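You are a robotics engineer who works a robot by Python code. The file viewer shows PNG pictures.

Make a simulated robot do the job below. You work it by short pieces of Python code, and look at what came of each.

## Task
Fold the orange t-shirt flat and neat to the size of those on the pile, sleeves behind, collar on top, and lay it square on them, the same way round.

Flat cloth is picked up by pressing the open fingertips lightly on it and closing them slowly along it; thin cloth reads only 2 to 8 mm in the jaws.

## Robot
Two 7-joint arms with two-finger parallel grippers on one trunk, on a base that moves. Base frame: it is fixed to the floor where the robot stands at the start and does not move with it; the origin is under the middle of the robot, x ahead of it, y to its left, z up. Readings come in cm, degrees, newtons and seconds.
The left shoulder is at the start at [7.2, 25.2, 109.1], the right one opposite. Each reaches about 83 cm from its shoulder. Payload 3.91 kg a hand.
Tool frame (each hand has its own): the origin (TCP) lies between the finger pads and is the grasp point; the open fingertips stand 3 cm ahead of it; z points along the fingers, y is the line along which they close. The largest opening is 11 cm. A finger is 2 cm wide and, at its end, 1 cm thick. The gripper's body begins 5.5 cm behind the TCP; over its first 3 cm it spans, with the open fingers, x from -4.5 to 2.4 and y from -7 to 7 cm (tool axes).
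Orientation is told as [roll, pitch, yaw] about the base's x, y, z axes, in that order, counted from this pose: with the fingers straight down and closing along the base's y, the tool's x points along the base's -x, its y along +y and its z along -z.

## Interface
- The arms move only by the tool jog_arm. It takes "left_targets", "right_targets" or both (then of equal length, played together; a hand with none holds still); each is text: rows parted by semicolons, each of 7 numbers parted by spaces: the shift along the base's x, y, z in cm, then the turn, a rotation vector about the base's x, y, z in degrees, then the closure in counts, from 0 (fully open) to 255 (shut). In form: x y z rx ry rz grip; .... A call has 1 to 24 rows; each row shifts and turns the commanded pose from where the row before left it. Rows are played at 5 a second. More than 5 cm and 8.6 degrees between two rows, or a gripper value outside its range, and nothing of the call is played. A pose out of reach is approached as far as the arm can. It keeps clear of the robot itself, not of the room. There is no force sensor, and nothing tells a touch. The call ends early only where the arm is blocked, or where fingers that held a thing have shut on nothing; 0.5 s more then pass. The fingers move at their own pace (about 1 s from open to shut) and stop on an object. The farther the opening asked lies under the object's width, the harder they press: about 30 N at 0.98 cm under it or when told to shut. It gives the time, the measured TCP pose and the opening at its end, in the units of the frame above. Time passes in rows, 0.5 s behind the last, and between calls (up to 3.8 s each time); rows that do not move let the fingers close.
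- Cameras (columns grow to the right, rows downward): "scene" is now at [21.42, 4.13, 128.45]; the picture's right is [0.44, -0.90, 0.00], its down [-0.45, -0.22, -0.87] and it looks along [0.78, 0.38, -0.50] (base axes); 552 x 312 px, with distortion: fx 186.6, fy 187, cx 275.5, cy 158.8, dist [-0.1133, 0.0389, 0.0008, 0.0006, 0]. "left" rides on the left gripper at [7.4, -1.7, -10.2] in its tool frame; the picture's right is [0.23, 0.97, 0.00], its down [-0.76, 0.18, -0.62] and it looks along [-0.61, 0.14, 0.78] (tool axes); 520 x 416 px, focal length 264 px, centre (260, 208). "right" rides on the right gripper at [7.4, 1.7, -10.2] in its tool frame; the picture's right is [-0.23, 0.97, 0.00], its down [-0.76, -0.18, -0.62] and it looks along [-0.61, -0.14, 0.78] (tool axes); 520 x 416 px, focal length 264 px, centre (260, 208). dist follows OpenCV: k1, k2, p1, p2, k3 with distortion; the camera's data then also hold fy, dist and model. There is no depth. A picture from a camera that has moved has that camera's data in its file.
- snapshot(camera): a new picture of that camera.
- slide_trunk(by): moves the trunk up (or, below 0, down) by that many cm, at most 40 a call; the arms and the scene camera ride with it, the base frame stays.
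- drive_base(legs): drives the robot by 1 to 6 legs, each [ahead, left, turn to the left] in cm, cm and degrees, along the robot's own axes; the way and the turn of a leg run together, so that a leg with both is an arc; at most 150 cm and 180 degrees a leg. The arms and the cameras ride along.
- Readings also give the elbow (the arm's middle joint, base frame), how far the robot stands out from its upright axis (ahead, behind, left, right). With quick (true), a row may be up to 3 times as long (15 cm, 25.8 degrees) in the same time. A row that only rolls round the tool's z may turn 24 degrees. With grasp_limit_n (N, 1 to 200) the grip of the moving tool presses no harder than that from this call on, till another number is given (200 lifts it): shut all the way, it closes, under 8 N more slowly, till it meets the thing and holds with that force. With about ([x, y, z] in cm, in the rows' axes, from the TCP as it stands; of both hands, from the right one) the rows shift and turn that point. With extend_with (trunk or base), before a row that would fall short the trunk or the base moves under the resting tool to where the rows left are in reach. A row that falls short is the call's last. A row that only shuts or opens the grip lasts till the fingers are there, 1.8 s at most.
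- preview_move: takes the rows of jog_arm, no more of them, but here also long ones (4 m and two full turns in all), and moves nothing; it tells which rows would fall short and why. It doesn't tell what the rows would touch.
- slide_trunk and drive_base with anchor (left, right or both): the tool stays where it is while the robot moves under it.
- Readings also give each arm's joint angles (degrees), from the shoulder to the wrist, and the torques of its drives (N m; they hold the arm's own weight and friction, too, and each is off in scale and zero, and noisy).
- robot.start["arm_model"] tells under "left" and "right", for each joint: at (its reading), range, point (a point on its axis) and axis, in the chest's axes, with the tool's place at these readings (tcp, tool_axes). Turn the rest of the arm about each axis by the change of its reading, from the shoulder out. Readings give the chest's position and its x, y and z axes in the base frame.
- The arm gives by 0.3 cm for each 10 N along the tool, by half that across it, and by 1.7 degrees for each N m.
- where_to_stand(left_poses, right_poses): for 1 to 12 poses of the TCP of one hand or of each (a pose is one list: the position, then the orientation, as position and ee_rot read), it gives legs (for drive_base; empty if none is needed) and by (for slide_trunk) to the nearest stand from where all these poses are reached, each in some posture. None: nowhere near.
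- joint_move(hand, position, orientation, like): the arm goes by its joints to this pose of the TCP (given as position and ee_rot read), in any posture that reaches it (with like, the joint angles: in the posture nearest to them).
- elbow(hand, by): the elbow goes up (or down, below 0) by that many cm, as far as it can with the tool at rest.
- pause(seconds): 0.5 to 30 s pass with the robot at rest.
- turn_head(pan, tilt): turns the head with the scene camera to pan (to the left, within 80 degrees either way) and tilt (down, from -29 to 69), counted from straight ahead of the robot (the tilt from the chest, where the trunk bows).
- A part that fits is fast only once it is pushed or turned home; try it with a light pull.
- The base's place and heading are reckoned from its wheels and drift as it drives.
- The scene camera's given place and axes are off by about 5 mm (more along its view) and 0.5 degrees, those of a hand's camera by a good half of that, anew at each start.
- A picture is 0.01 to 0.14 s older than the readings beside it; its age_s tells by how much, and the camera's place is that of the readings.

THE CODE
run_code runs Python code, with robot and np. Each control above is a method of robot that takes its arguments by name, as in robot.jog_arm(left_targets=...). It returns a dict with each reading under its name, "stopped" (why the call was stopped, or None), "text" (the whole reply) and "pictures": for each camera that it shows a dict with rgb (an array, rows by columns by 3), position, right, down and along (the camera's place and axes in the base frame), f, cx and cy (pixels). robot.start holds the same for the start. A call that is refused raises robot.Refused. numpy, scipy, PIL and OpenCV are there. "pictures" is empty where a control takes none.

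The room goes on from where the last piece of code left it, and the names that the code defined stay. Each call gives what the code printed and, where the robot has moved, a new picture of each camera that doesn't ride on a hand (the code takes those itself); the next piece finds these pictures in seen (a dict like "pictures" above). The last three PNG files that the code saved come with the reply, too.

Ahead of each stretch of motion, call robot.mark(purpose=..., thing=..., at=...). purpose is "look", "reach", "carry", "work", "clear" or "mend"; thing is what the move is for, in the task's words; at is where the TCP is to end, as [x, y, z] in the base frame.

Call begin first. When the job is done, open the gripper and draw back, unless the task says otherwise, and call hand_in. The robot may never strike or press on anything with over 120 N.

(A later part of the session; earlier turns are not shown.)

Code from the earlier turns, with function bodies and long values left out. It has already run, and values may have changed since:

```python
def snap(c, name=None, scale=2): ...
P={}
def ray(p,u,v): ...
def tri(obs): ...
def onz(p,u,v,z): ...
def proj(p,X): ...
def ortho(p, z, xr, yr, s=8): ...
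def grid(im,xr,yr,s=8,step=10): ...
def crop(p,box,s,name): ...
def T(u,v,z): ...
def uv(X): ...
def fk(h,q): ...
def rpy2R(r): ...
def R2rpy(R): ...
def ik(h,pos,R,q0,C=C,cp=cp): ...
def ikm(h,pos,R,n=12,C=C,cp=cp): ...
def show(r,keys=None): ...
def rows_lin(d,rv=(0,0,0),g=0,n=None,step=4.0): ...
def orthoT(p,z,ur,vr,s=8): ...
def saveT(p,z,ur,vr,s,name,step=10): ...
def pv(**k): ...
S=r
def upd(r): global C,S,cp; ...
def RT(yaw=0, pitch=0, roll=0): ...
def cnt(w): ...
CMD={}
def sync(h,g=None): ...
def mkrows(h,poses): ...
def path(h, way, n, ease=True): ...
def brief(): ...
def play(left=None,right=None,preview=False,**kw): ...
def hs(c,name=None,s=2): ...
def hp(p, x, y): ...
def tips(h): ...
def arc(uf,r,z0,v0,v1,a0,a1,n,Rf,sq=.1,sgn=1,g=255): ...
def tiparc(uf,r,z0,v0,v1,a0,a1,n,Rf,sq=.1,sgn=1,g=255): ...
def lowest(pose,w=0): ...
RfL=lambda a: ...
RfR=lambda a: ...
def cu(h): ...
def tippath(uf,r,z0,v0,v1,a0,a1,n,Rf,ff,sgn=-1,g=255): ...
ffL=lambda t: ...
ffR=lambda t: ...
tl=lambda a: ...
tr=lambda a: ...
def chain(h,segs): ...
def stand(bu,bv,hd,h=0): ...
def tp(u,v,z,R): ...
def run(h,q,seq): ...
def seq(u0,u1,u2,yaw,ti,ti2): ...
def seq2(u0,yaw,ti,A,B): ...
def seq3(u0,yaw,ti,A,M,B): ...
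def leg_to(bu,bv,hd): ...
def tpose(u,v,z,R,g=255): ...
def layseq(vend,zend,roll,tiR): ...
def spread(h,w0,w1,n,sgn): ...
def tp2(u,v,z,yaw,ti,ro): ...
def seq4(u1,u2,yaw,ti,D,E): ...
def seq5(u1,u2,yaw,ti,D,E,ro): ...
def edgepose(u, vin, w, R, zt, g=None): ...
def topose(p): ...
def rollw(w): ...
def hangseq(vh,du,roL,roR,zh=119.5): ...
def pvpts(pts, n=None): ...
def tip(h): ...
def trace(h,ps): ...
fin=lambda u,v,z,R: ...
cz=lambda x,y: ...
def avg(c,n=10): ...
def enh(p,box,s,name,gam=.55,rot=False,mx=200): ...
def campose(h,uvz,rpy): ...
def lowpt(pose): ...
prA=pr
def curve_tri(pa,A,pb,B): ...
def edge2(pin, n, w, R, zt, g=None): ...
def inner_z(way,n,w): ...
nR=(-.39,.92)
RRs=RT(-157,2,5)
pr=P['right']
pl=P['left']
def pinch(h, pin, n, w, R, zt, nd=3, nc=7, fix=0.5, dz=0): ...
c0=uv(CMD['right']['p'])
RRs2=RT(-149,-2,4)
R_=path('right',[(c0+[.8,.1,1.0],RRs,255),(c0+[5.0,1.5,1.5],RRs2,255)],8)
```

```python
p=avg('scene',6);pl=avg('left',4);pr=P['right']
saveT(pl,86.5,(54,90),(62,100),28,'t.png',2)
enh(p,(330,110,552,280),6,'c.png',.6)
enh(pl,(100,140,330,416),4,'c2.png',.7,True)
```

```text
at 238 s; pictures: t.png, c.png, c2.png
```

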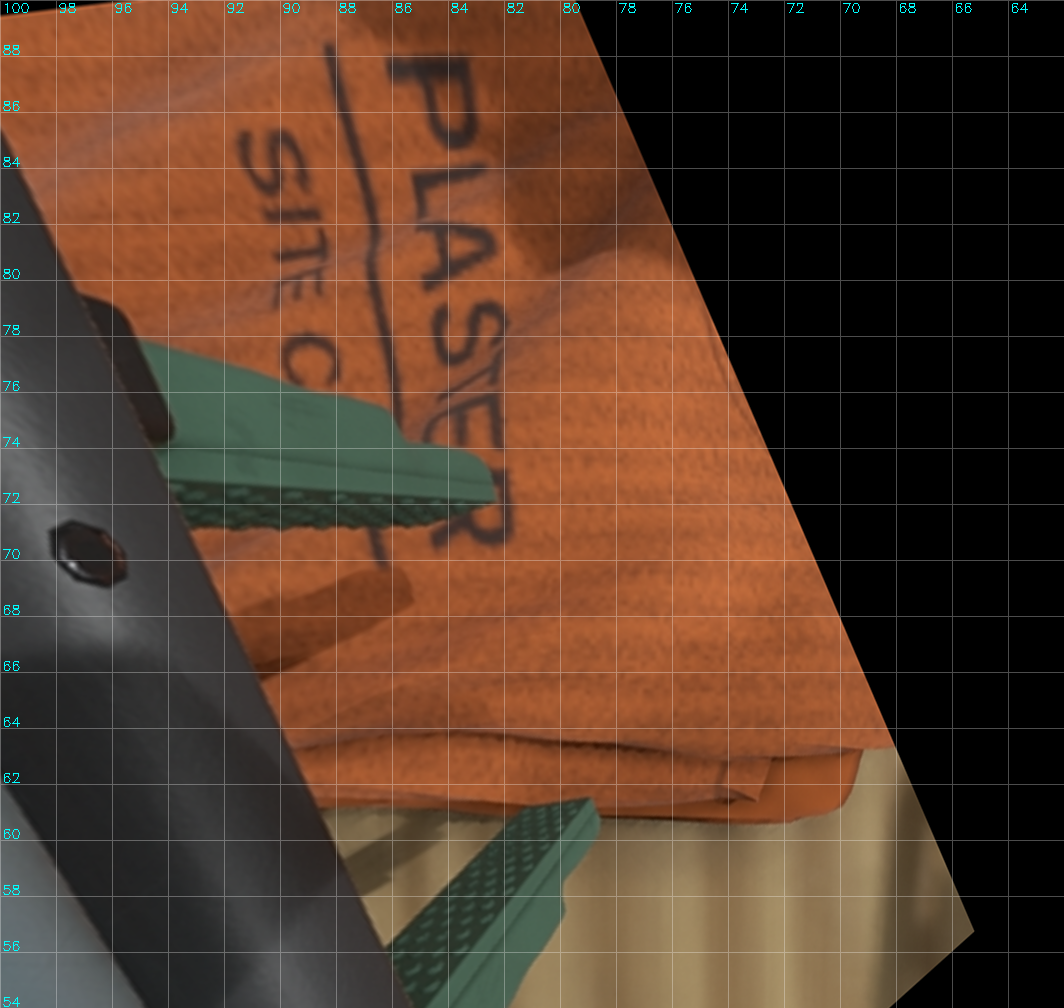

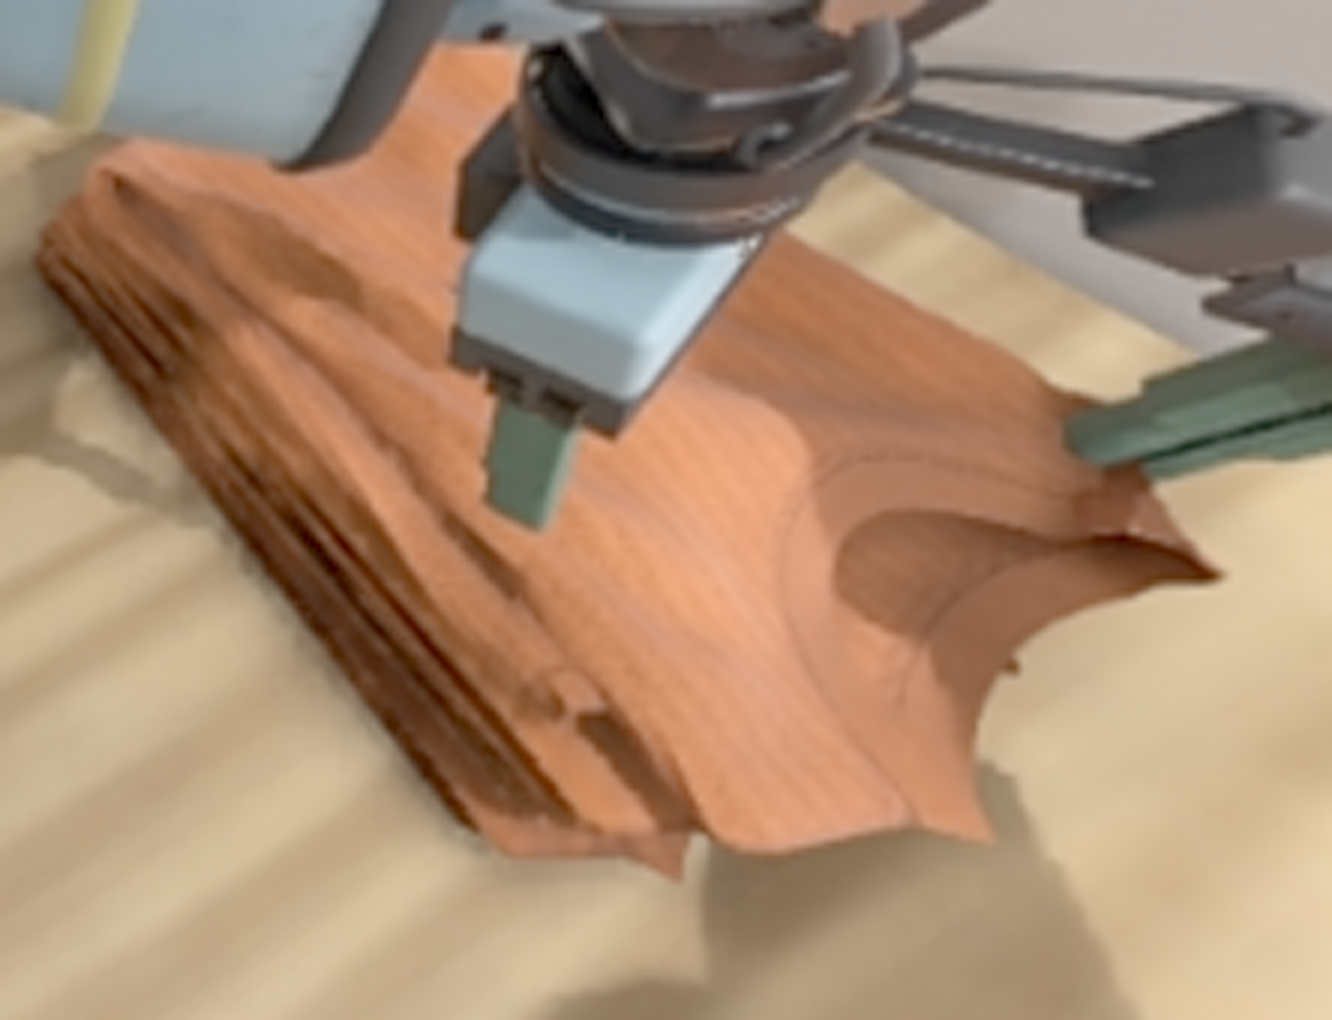

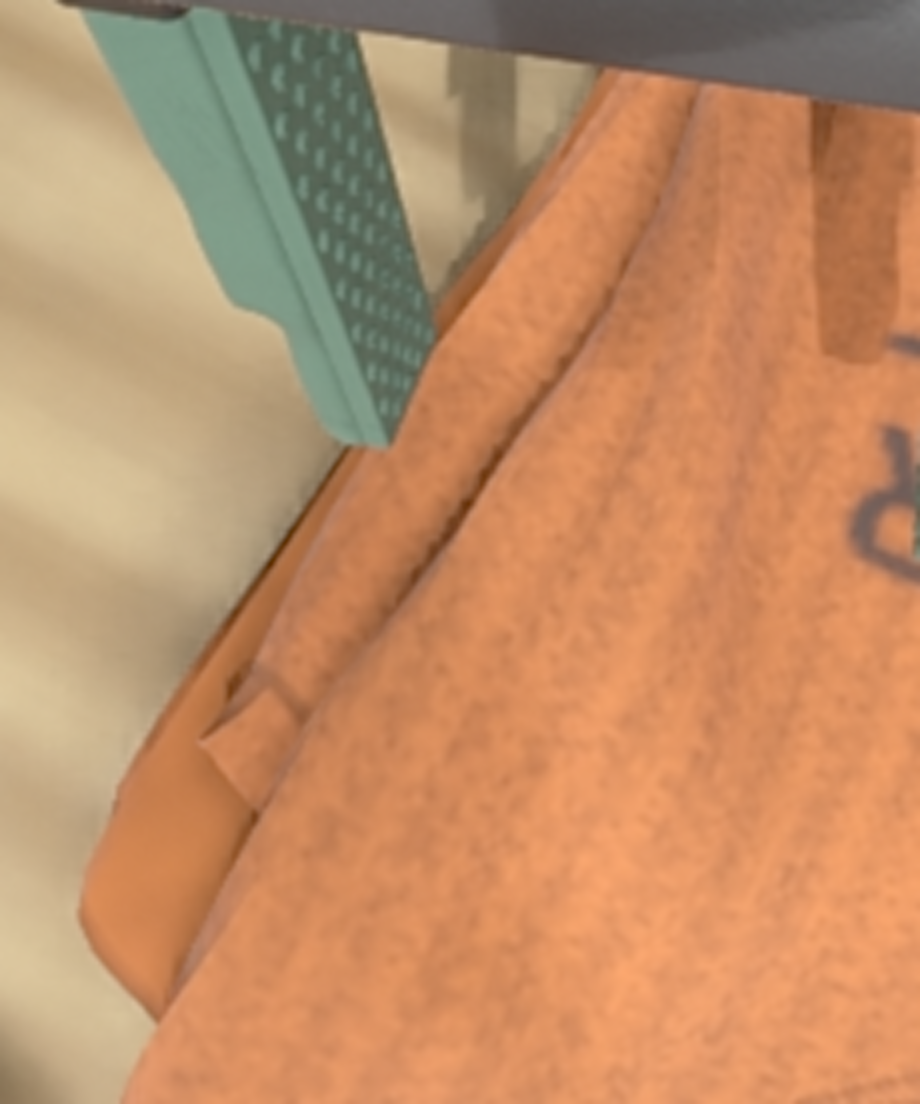

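```python
prC=pr;plC=pl
RLe=RT(96,-19,-14);nL=(1,0)
for w in(6.5,4,2): print(w,inner_z(edge2((66.4,79.3),nL,w,RLe,85.6),nL,w))
L=pinch('left',(66.5,79.3),nL,6.5,RLe,85.6,nd=6,nc=8,fix=.5,dz=.25)
L.append((L[-1][0]+np.array([0,0,.1]),L[-1][1],255))
c1=uv(CMD['right']['p'])
R_=[(CMD['right']['p'],CMD['right']['R'],255)]*8+path('right',[(c1+[-1.0,-.3,0],RT(-151,-1,4),255)],7)
print([ (uv(a[0]+3*a[1][:,2]).round(2).tolist(),round(a[2])) for a in L]);t=play(L,R_,preview=True);print(t);trace('left',L[5:6]+L[-1:])
```

```text
6.5 87.72
4 87.0
2 86.42
[([64.8, 79.84, 92.23], 94), ([64.53, 79.61, 91.18], 96), ([64.22, 79.36, 89.96], 98), ([63.91, 79.1, 88.75], 101), ([63.64, 78.88, 87.7], 103), ([63.45, 78.71, 86.93], 104), ([63.43, 78.78, 86.86], 121), ([63.4, 78.84, 86.79], 138), ([63.38, 78.91, 86.71], 155), ([63.36, 78.97, 86.64], 172), ([63.34, 79.04, 86.57], 188), ([63.32, 79.1, 86.49], 205), ([63.3, 79.17, 86.42], 222), ([63.27, 79.23, 86.34], 255), ([63.27, 79.23, 86.44], 255)]
every row is in reach
l tip [63.4 78.7 86.9] [118. -11. -90.  75. -93.  67. -45.] 0.0 el [ 30. 100. 107.] wr [ 56.  84. 107.] low 91.5
l tip [63.3 79.2 86.4] [117. -10. -90.  76. -94.  66. -46.] 0.0 el [ 30. 100. 107.] wr [ 56.  84. 107.] low 91.0
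at 238 s; pictures: scene
```

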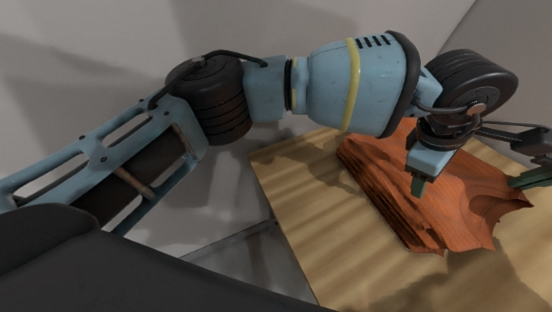

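```python
robot.mark(purpose='mend',thing='orange t-shirt',at=[float(x) for x in L[-1][0]])
r=play(L,R_);brief()
hs('scene','s0.png'); hs('left','l0.png'); hs('right','r0.png')
```

```text
left uvz [62.37 80.08 89.44] cmd [62.29 79.92 89.19] rot [-18.2, 15.8, 113.3] w 0.84 q [117.3, -9.5, -89.9, 75.9, -94.1, 66.0, -45.6] tq [15.53, -0.28, 5.51, 1.24, 0.46, 0.38, 0.16] el [ 29.4  100.11 107.11]
right uvz [88.95 70.02 90.79] cmd [88.98 69.94 90.77] rot [-2.9, 2.7, -133.4] w 0.3 q [124.9, 65.1, -94.7, 81.1, -87.4, 85.6, 36.3] tq [12.8, -0.54, 6.98, -0.75, -0.32, -0.16, 0.14] el [ 73.05  42.08 109.9 ]
t 241.8 stopped None base [16.44 58.77] 67.2
at 243 s; pictures: scene, s0.png, l0.png, r0.png
```

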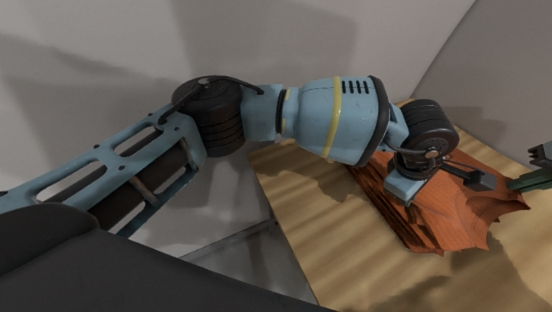

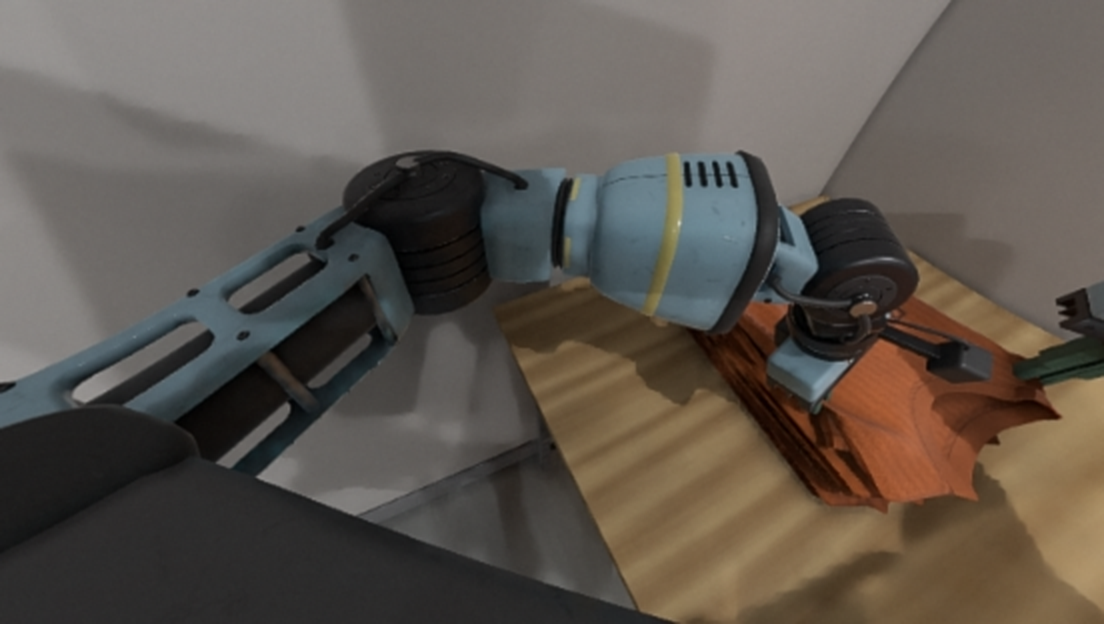

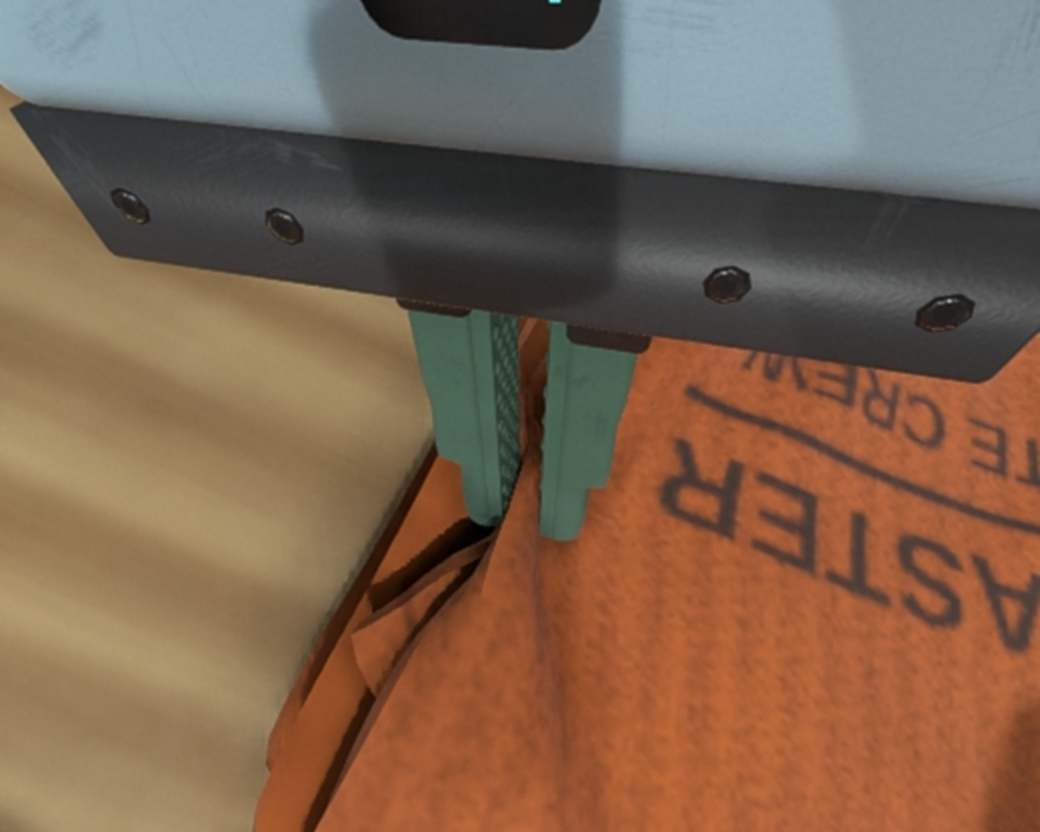

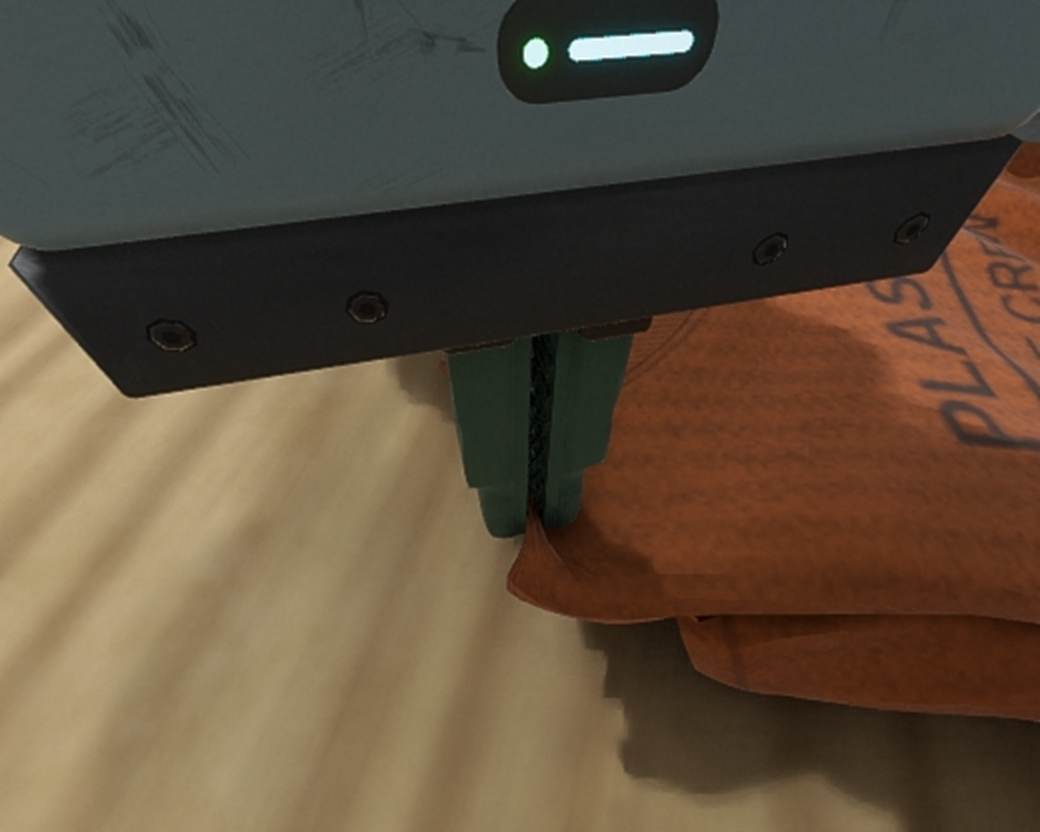

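```python
cl=uv(CMD['left']['p'])
L=path('left',[(cl+[-.3,0,.8],RLe,255),(cl+[-2.8,-.2,.9],RT(93,-19,-14),255)],8)
R_=path('right',[(np.array([85.7,68.7,90.0]),RT(-157,2,3),255)],8)
t=play(L,R_,preview=True);print(t);trace('left',L[-1:])
robot.mark(purpose='mend',thing='orange t-shirt',at=[float(x) for x in L[-1][0]])
r=play(L,R_);brief()
hs('scene','s0.png'); hs('left','l0.png'); hs('right','r0.png')
```

```text
every row is in reach
l tip [60.5 79.  87.3] [118.  -6. -90.  84. -95.  67. -43.] 0.0 el [ 28. 102. 108.] wr [ 53.  84. 108.] low 91.9
left uvz [59.53 79.85 90.09] cmd [59.49 79.72 90.09] rot [-18.3, 15.1, 110.8] w 0.78 q [118.3, -5.6, -89.9, 84.4, -94.6, 66.7, -43.5] tq [17.02, 0.05, 8.15, 1.24, 0.17, -0.28, 0.14] el [ 27.99 101.93 107.6 ]
right uvz [85.66 68.79 89.95] cmd [85.7 68.7 90. ] rot [-3.5, -0.3, -139.3] w 0.3 q [123.9, 68.8, -94.4, 88.9, -86.1, 86.4, 46.4] tq [12.22, 0.06, 7.39, -0.44, -0.14, -0.04, 0.13] el [ 72.62  40.02 109.5 ]
t 244.7 stopped None base [16.44 58.77] 67.2
at 246 s; pictures: scene, s0.png, l0.png, r0.png
```

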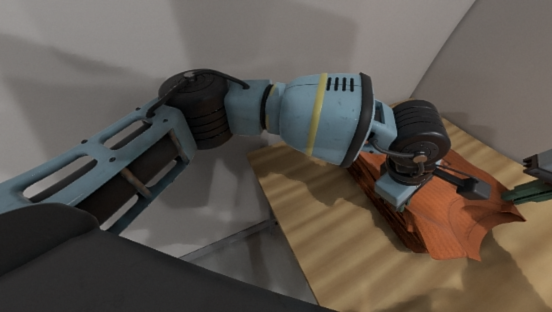

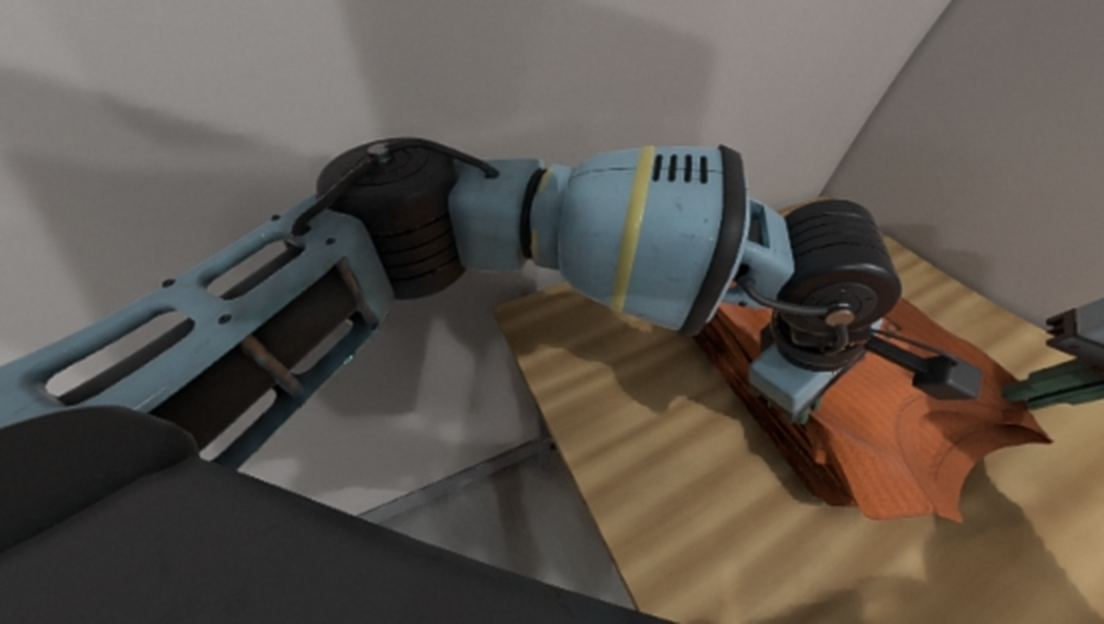

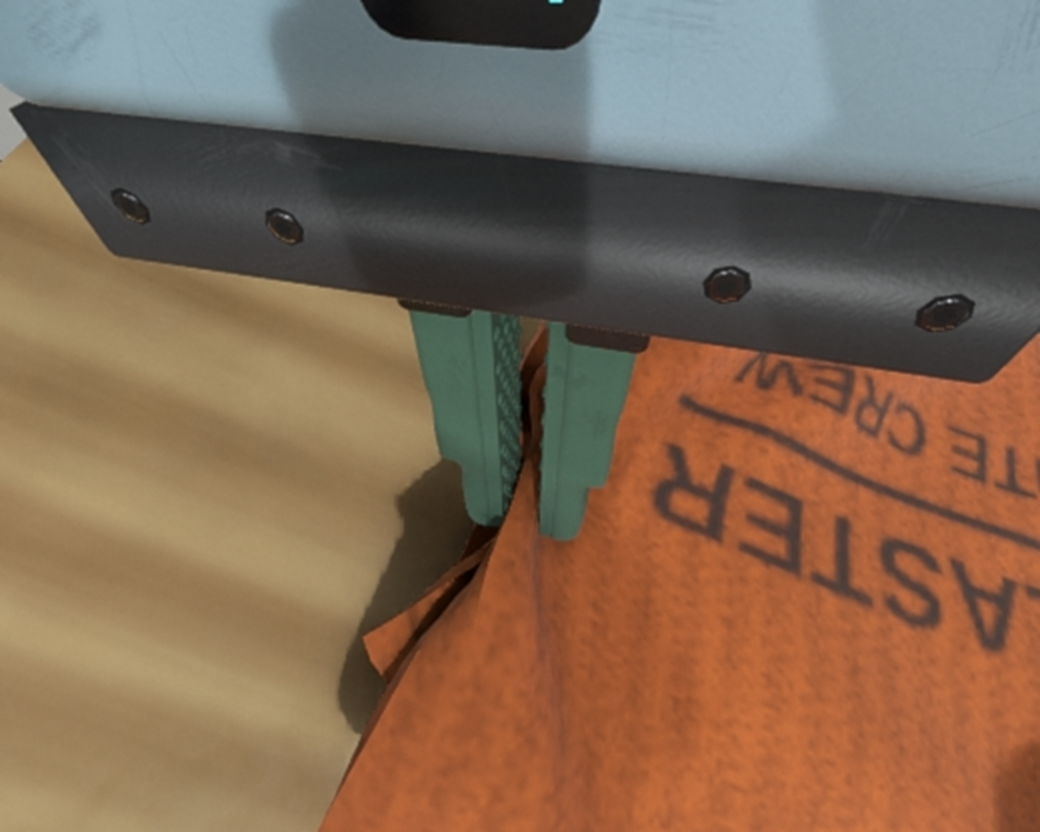

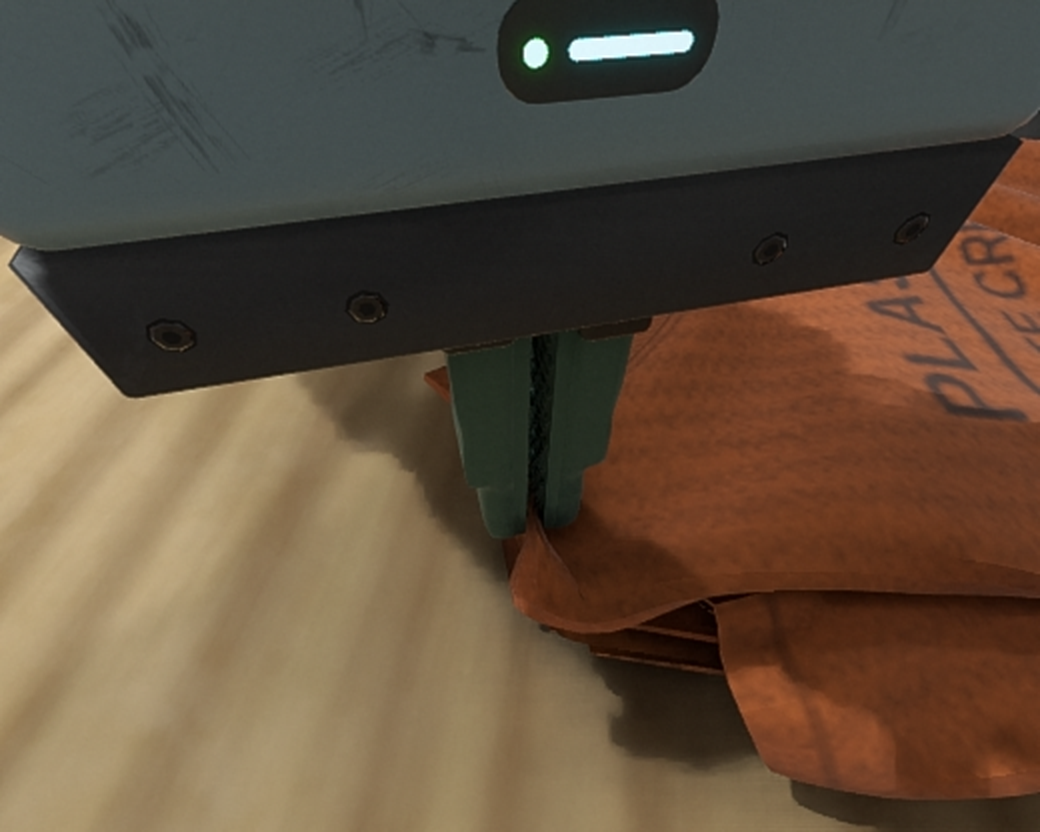

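```python
p=avg('scene',4);pl=P['left'];pr=avg('right',3)
saveT(pr,86.2,(76,94),(60,86),40,'t2.png',2)
saveT(pl,86.5,(54,80),(66,92),36,'t.png',2)
enh(pr,(230,240,520,416),5,'c.png',.6,True)
for nm,xy in [('near neck',(961,522)),('far neck',(1053,441)),('near sh',(866,517))]:
    print(nm,[uv(onz(p,xy[0]/2-.5,xy[1]/2-.5,z)) for z in (85.7,86.5)])
```

```text
near neck [array([66.98, 63.4 , 85.7 ]), array([66.19, 63.66, 86.5 ])]
far neck [array([84.47, 64.14, 85.7 ]), array([83.32, 64.38, 86.5 ])]
near sh [array([58.91, 67.7 , 85.7 ]), array([58.28, 67.87, 86.5 ])]
at 251 s; pictures: t2.png, t.png, c.png
```

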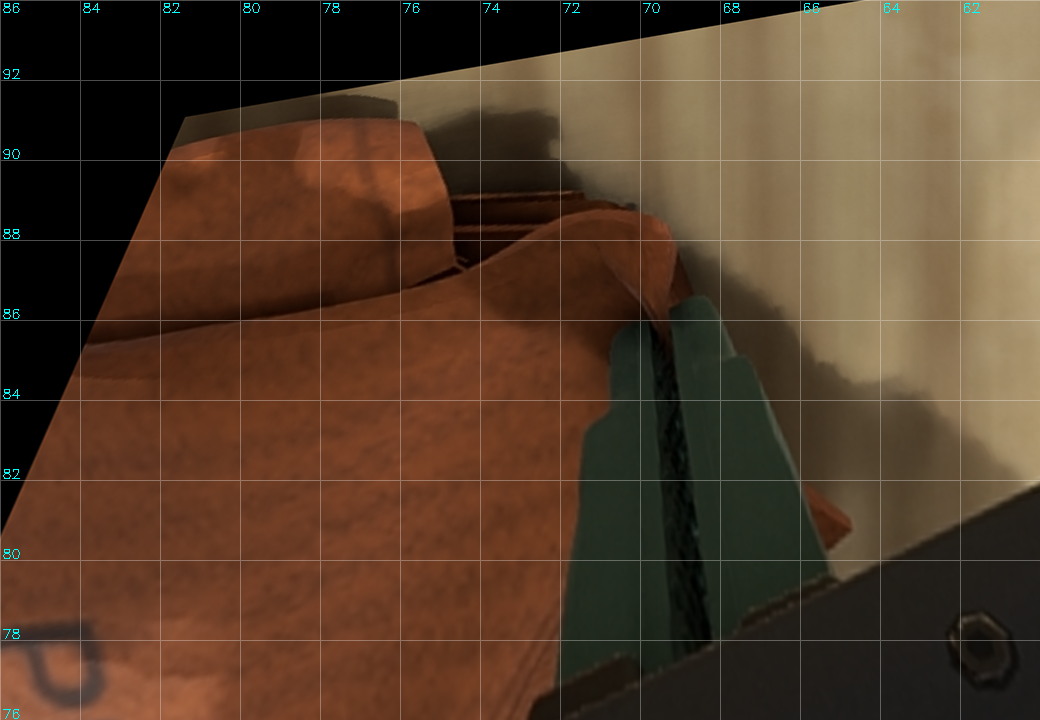

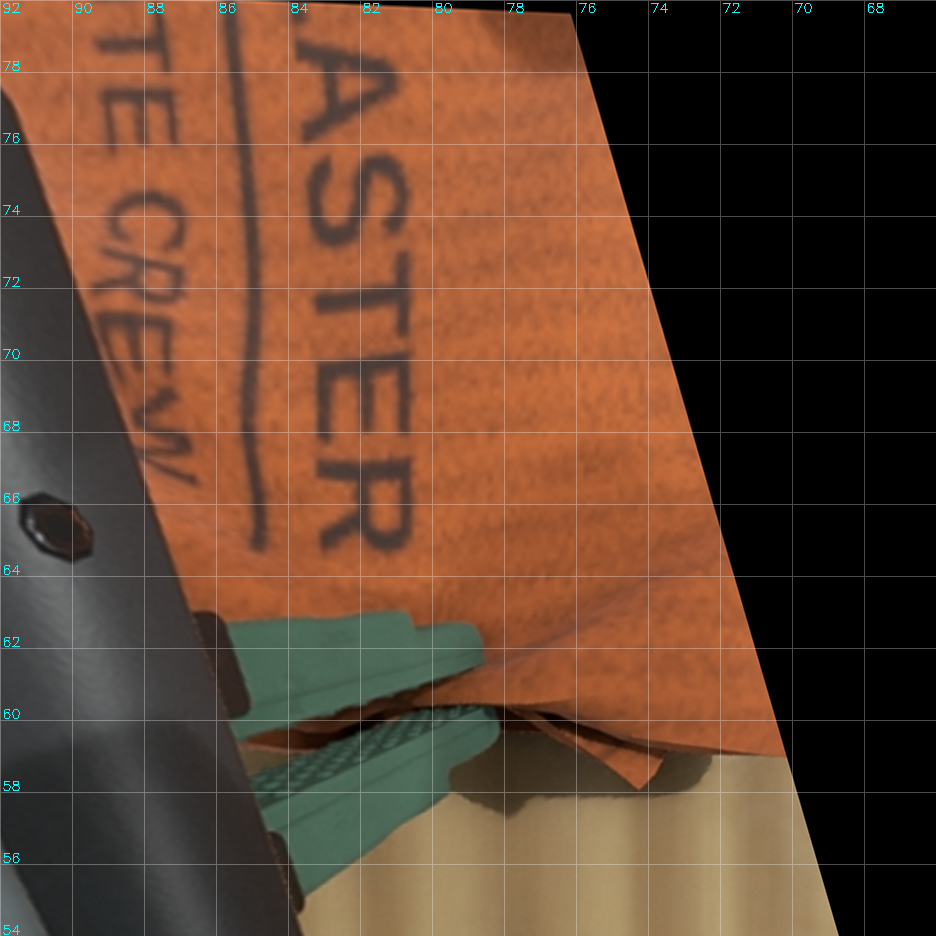

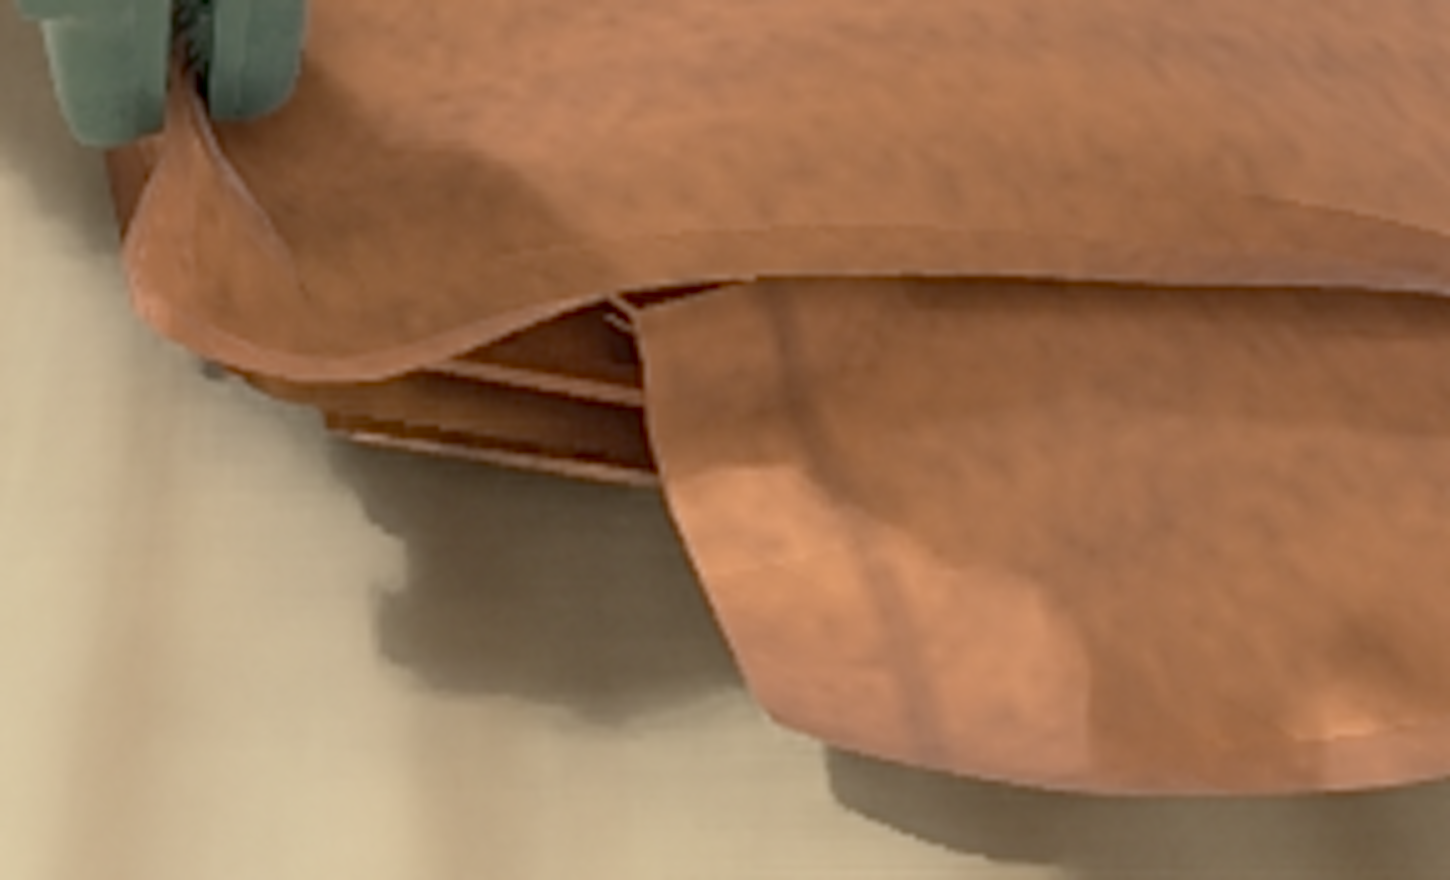

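```python
print(S['text'][-1500:])
def fp(u,v,z,R): return (T(*tpose(u,v,z,R)[0]),R)
A=(16.44,58.77,49.4)
for B in [(21,57,24),(21,55,15),(22,53,8)]:
    print('---',B)
    run('right',S['right_joint angles'],[('now',A,(CMD['right']['p'],CMD['right']['R'])),('mid',tuple((np.array(A)+B)/2),fp(85.5,68.7,88.5,RT(-157,-5,15))),('B',B,fp(85.5,68.7,88.5,RT(-157,-5,15))),('lift',B,fp(79,69.8,93,RT(-160,-18,28)))])
    for yaw in (90,10):
        run('left',S['left_joint angles'],[('hover',B,fp(90.5,81,92,RT(yaw,-25,-20))),('start',B,fp(90.5,81,86.8,RT(yaw,-25,-20))),('end',B,fp(81.5,81,86.8,RT(yaw,-12,-20))),('corner',B,fp(85,101,88,RT(yaw,-15,0)))])
```

```text
time: 244.7
left_position: [32.27, 94.23, 90.09]
left_ee_rot: [-18.3, 15.1, 110.8]
left_gripper_width: 0.78
left_joint angles: [118.3, -5.6, -89.9, 84.4, -94.6, 66.7, -43.5]
left_joint torques: [17.02, 0.05, 8.15, 1.24, 0.17, -0.28, 0.14]
left_elbow: [-4.51, 105.61, 107.6]
right_position: [60.53, 91.68, 89.95]
right_ee_rot: [-3.5, -0.3, -139.3]
right_gripper_width: 0.3
right_joint angles: [123.9, 68.8, -94.4, 88.9, -86.1, 86.4, 46.4]
right_joint torques: [12.22, 0.06, 7.39, -0.44, -0.14, -0.04, 0.13]
right_elbow: [56.91, 60.3, 109.5]
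left joints allow a turn about the tool's z of: [120.0, -220.0]
right joints allow a turn about the tool's z of: [120.0, -210.0]
trunk travel left (down, up): [-35.3, 16.2]
robot x, y, heading: [-2.31, 60.98, 67.2]
stands out: [61.0, 31.0, 31.0, 61.0]
chest position: [-0.34, 66.45, 109.88]
chest axes: [[0.3341, 0.7936, -0.5085], [-0.9217, 0.388, 0.0], [0.1972, 0.4687, 0.8611]]
head pan, tilt: [15.1, 52.0]
--- (21, 57, 24)
r now     [124.  68. -94.  88. -86.  86.  46.] e 0.0 el [ 73.  40. 110.] wr [ 86.  68. 109.] d 50.0
r mid     [122.  55. -92.  92. -90.  74.  51.] e 0.0 el [ 72.  34. 110.] wr [ 84.  63. 110.] d 49.0
r B       [122.  33. -91.  80. -89.  74.  49.] e 0.0 el [ 71.  35. 110.] wr [ 84.  63. 110.] d 53.0
r lift    [ 121.   42.  -87.  110. -109.   67.   80.] e 0.0 el [ 70.  29. 110.] wr [ 72.  60. 112.] d 42.0
l hover   [120. -13. -78.  14. -84.  67. -86.] e 0.01 el [ 50.  86. 110.] wr [ 81.  88. 111.] d 64.0
l start   [116. -14. -78.  11. -84.  63. -90.] e 0.04 el [ 50.  85. 107.] wr [ 81.  88. 106.] d 64.0
l end     [115.   6. -83.  52. -84.  73. -68.] e 0.0 el [ 47.  97. 106.] wr [ 77.  88. 107.] d 60.0
l corner  [ 120.   -3.  -86.   11.  -91.   75. -101.] e 0.39 el [ 49.  92. 109.] wr [ 79. 101. 109.] d 64.0
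l hover   [ 120.  -13.  -77.   15.  -84.   67. -166.] e 0.01 el [ 50.  87. 110.] wr [ 81.  88. 111.] d 64.0
l start   [ 116.  -14.  -77.   11.  -85.   63. -170.] e 0.04 el [ 50.  85. 107.] wr [ 81.  88. 106.] d 64.0
l end     [ 115.    6.  -82.   53.  -85.   74. -148.] e 0.0 el [ 47.  97. 106.] wr [ 77.  88. 107.] d 60.0
l corner  [ 120.    5.  -90.   26.  -90.   74. -172.] e 0.92 el [ 48.  96. 109.] wr [ 78. 101. 109.] d 64.0
--- (21, 55, 15)
r now     [124.  68. -94.  88. -86.  86.  46.] e 0.0 el [ 73.  40. 110.] wr [ 86.  68. 109.] d 50.0
r mid     [122.  45. -91.  85. -89.  74.  50.] e 0.0 el [ 71.  35. 110.] wr [ 84.  63. 110.] d 51.0
r B       [121.  13. -90.  62. -88.  75.  42.] e 0.0 el [ 67.  37. 109.] wr [ 84.  63. 110.] d 58.0
r lift    [ 120.   25.  -86.   97. -108.   66.   75.] e 0.0 el [ 68.  30. 109.] wr [ 72.  60. 112.] d 47.0
l hover   [118.  16. -81.  51. -88.  65. -67.] e 0.0 el [ 51.  96. 108.] wr [ 81.  88. 111.] d 60.0
l start   [114.  16. -82.  51. -89.  60. -68.] e 0.0 el [ 51.  95. 106.] wr [ 81.  88. 106.] d 60.0
l end     [115.  25. -84.  69. -84.  72. -61.] e 0.0 el [ 48. 100. 106.] wr [ 77.  88. 107.] d 56.0
l corner  [120.  26. -90.  46. -92.  75. -85.] e 0.0 el [ 48. 101. 109.] wr [ 79. 101. 109.] d 61.0
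l hover   [ 118.   16.  -80.   51.  -88.   65. -147.] e 0.0 el [ 51.  96. 108.] wr [ 81.  88. 111.] d 60.0
l start   [ 114.   15.  -82.   51.  -89.   61. -148.] e 0.0 el [ 51.  95. 106.] wr [ 81.  88. 106.] d 60.0
l end     [ 115.   25.  -83.   69.  -85.   72. -141.] e 0.0 el [ 48. 100. 106.] wr [ 77.  88. 107.] d 56.0
l corner  [ 120.   26.  -89.   46.  -92.   76. -165.] e 0.0 el [ 48. 101. 109.] wr [ 79. 101. 109.] d 61.0
--- (22, 53, 8)
r now     [124.  68. -94.  88. -86.  86.  46.] e 0.0 el [ 73.  40. 110.] wr [ 86.  68. 109.] d 50.0
r mid     [122.  38. -91.  80. -89.  74.  49.] e 0.0 el [ 71.  35. 110.] wr [ 84.  63. 110.] d 53.0
r B       [121.  -4. -89.  45. -86.  76.  34.] e 0.0 el [ 64.  39. 109.] wr [ 84.  63. 110.] d 61.0
r lift    [ 120.   12.  -86.   88. -107.   66.   71.] e 0.0 el [ 66.  30. 109.] wr [ 72.  60. 111.] d 50.0
l hover   [118.  33. -82.  68. -89.  64. -60.] e 0.0 el [ 52.  99. 108.] wr [ 81.  88. 111.] d 56.0
l start   [113.  33. -83.  68. -90.  59. -61.] e 0.0 el [ 52.  99. 106.] wr [ 81.  88. 106.] d 57.0
l end     [115.  41. -84.  82. -84.  70. -58.] e 0.0 el [ 49. 102. 107.] wr [ 77.  88. 107.] d 52.0
l corner  [120.  44. -90.  61. -93.  76. -80.] e 0.0 el [ 49. 103. 109.] wr [ 79. 101. 109.] d 58.0
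l hover   [ 118.   33.  -82.   68.  -89.   64. -140.] e 0.0 el [ 52.  99. 108.] wr [ 81.  88. 111.] d 56.0
l start   [ 113.   33.  -83.   68.  -91.   59. -141.] e 0.0 el [ 52.  99. 106.] wr [ 81.  88. 106.] d 57.0
l end     [ 114.   41.  -84.   82.  -84.   71. -137.] e 0.0 el [ 49. 102. 107.] wr [ 77.  88. 107.] d 52.0
l corner  [ 120.   44.  -89.   61.  -93.   76. -160.] e 0.0 el [ 49. 103. 109.] wr [ 79. 101. 109.] d 58.0
at 251 s; pictures: none, as the robot has not moved
```

```python
RL=CMD['left']['R'];t0=uv(CMD['left']['p']+3*RL[:,2]);print(t0)
L=chain('left',[([tpose(t0[0]+.9,t0[1],t0[2]-.2,RL,255)],2,True),
  ([tpose(t0[0]+.2,t0[1],t0[2]+.3,RL,cnt(2.5)),tpose(t0[0]-.2,t0[1],t0[2]+1,RL,cnt(3.6))],3,False),
  ([tpose(t0[0]-.4,t0[1]+.5,93,RL,cnt(3.6)),tpose(62,86,101,RT(93,-20,-14),200),tpose(64,93,108,RT(95,-22,-14),255)],10,True)])
RRh=RT(-157,-4,22)
tr_=uv(CMD['right']['p']+3*CMD['right']['R'][:,2]);print(tr_)
R_=[(CMD['right']['p'],CMD['right']['R'],255)]*6+path('right',[tpose(85.2,68.8,88.6,RRh,255)],9)
t=play(L,R_,preview=True);print(t);trace('left',L[4::2]);trace('right',R_[-1:])
B=(22.3,59.5,24)
run('left',[128,-2,-80,60,-85,80,-45],[('hover',B,fp(90.5,81,92,RT(80,-28,-20))),('start',B,fp(90.5,81,86.8,RT(80,-28,-20))),('end',B,fp(81.5,81,86.8,RT(80,-12,-20))),('corner',B,fp(85,101,88,RT(80,-20,0)))])
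run('right',S['right_joint angles'],[('A',A,fp(85.2,68.8,88.6,RRh)),('B',B,fp(85.2,68.8,88.6,RRh)),('lift',B,fp(79,69.8,93,RT(-160,-18,28))),('lay',B,fp(85.4,68.7,86.5,RT(-157,0,3)))])
```

```text
[60.47 79.03 87.34]
[85.6  68.86 87.01]
every row is in reach
l tip [60.3 79.  88.3] [119.  -5. -89.  85. -94.  68. -43.] 0.0 el [ 28. 102. 108.] wr [ 53.  84. 109.] low 92.9
l tip [60.1 79.4 92.3] [123.  -5. -86.  85. -91.  71. -44.] 0.0 el [ 28. 102. 110.] wr [ 53.  84. 113.] low 96.8
l tip [61.  82.5 96.7] [126.  -4. -82.  81. -87.  74. -49.] 0.0 el [ 27. 103. 112.] wr [ 54.  88. 117.] low 101.1
l tip [ 62.1  86.4 101.4] [129.  -3. -78.  73. -83.  79. -56.] 0.0 el [ 27. 103. 114.] wr [ 55.  91. 121.] low 105.7
l tip [ 63.2  90.2 105.2] [132.  -3. -76.  64. -80.  82. -63.] 0.0 el [ 27. 102. 116.] wr [ 55.  95. 125.] low 109.4
l tip [ 64.  93. 108.] [134.  -5. -74.  55. -79.  85. -68.] 0.0 el [ 27. 102. 117.] wr [ 56.  98. 128.] low 112.0
r tip [85.2 68.8 88.6] [123.  82. -93. 102. -86.  68.  46.] 0.0 el [ 70.  33. 109.] wr [ 84.  61. 109.] low 93.3
l hover   [118.  -2. -81.  43. -90.  62. -77.] e 0.0 el [ 50.  95. 108.] wr [ 80.  88. 110.] d 62.0
l start   [114.  -2. -82.  42. -92.  57. -78.] e 0.0 el [ 50.  95. 106.] wr [ 80.  88. 105.] d 62.0
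l end     [115.   7. -84.  59. -85.  72. -72.] e 0.0 el [ 48. 100. 106.] wr [ 77.  88. 107.] d 59.0
l corner  [120.  14. -90.  47. -94.  70. -90.] e 0.0 el [ 47. 103. 109.] wr [ 77. 101. 109.] d 61.0
r A       [123.  81. -93. 101. -86.  67.  46.] e 0.0 el [ 70.  33. 109.] wr [ 84.  61. 109.] d 45.0
r B       [122.  42. -92.  90. -86.  66.  50.] e 0.0 el [ 72.  32. 110.] wr [ 84.  61. 109.] d 49.0
r lift    [ 124.   47.  -90.  116. -108.   66.   82.] e 0.0 el [ 71.  29. 110.] wr [ 72.  60. 111.] d 39.0
r lay     [120.  29. -90.  75. -89.  87.  48.] e 0.0 el [ 72.  40. 109.] wr [ 85.  68. 108.] d 54.0
at 255 s; pictures: scene
```

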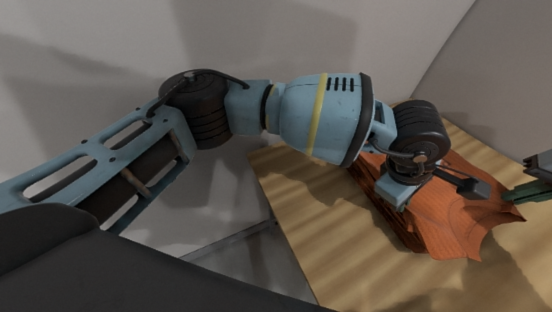

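```python
robot.mark(purpose='mend',thing='orange t-shirt',at=[float(x) for x in L[-1][0]])
r=play(L,R_);brief()
hs('scene','s0.png'); hs('left','l0.png'); hs('right','r0.png')
```

```text
left uvz [ 62.89  93.84 110.75] cmd [ 62.88  93.67 110.7 ] rot [-20.6, 15.9, 112.6] w 0.0 q [134.0, -4.8, -73.9, 55.0, -79.3, 85.2, -68.5] tq [20.34, 1.96, 6.77, 0.49, 0.01, -0.66, 0.15] el [ 26.97 101.62 117.3 ]
right uvz [84.99 67.81 91.39] cmd [84.99 67.68 91.37] rot [-19.0, 11.9, -142.1] w 0.3 q [121.3, 81.6, -90.7, 101.6, -85.8, 68.1, 46.4] tq [9.25, 0.74, 7.55, -0.07, -0.08, -0.44, 0.16] el [ 69.98  33.09 108.91]
t 258.8 stopped None base [16.44 58.77] 67.2
at 259 s; pictures: scene, s0.png, l0.png, r0.png
```

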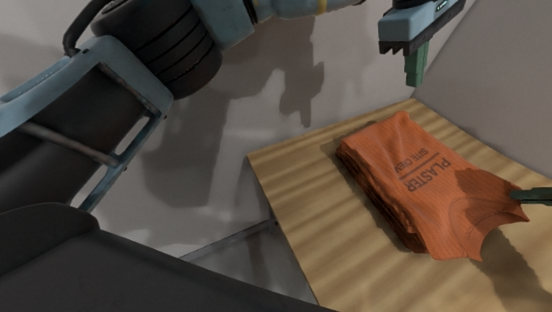

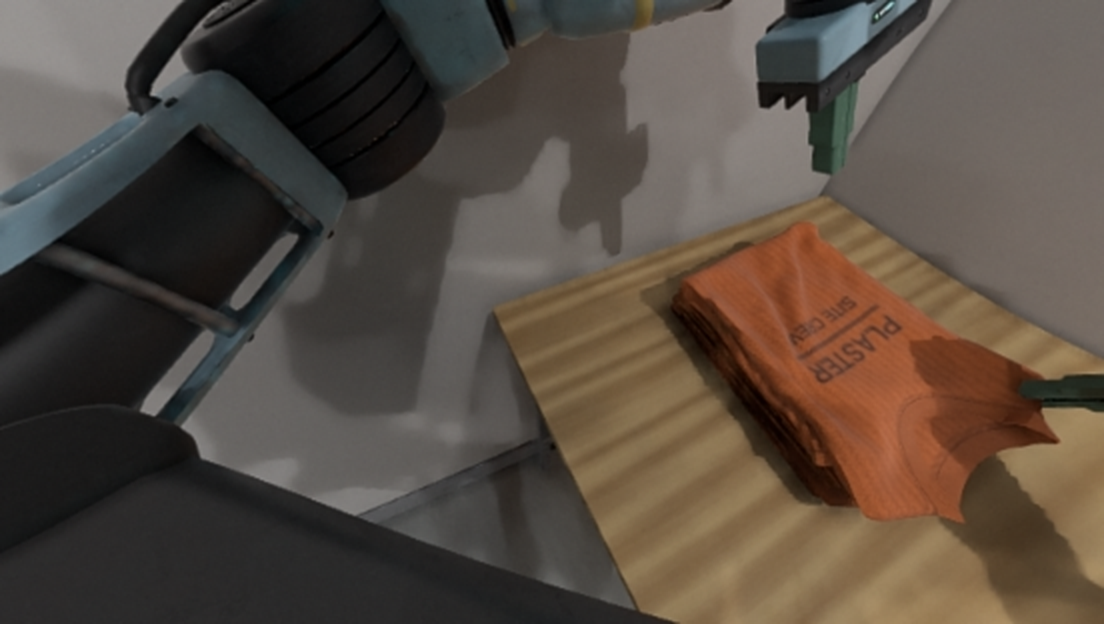

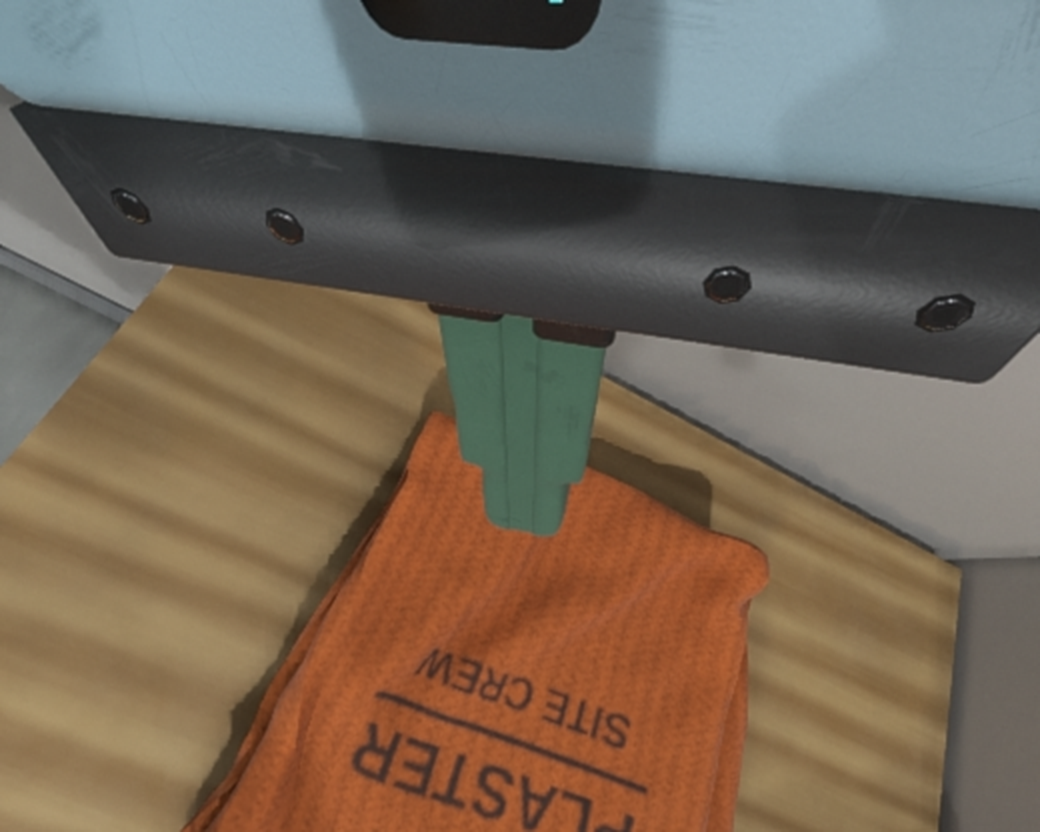

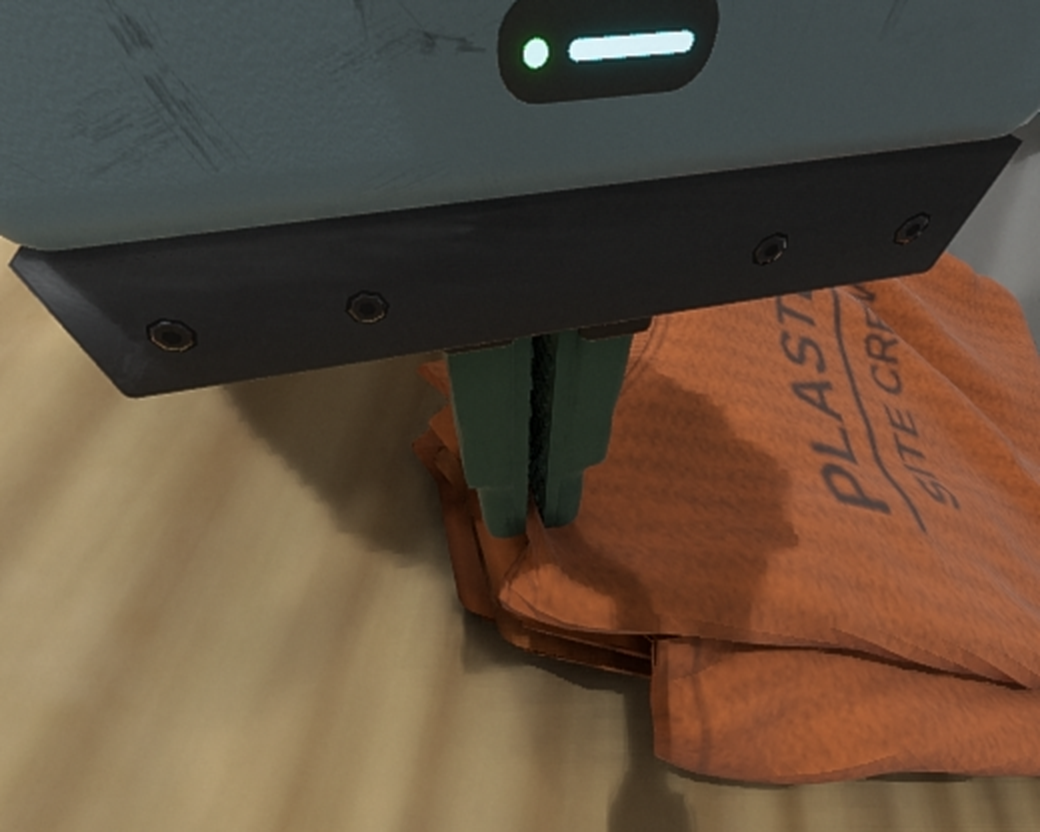

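```python
p=avg('scene',4);pl=avg('left',3);pr=avg('right',3)
saveT(pl,87.5,(52,96),(72,110),24,'t.png',5)
enh(pr,(230,250,520,416),5,'c.png',.6,True)
enh(p,(325,100,552,275),6,'c2.png',.7)
```

```text
at 259 s; pictures: t.png, c.png, c2.png
```

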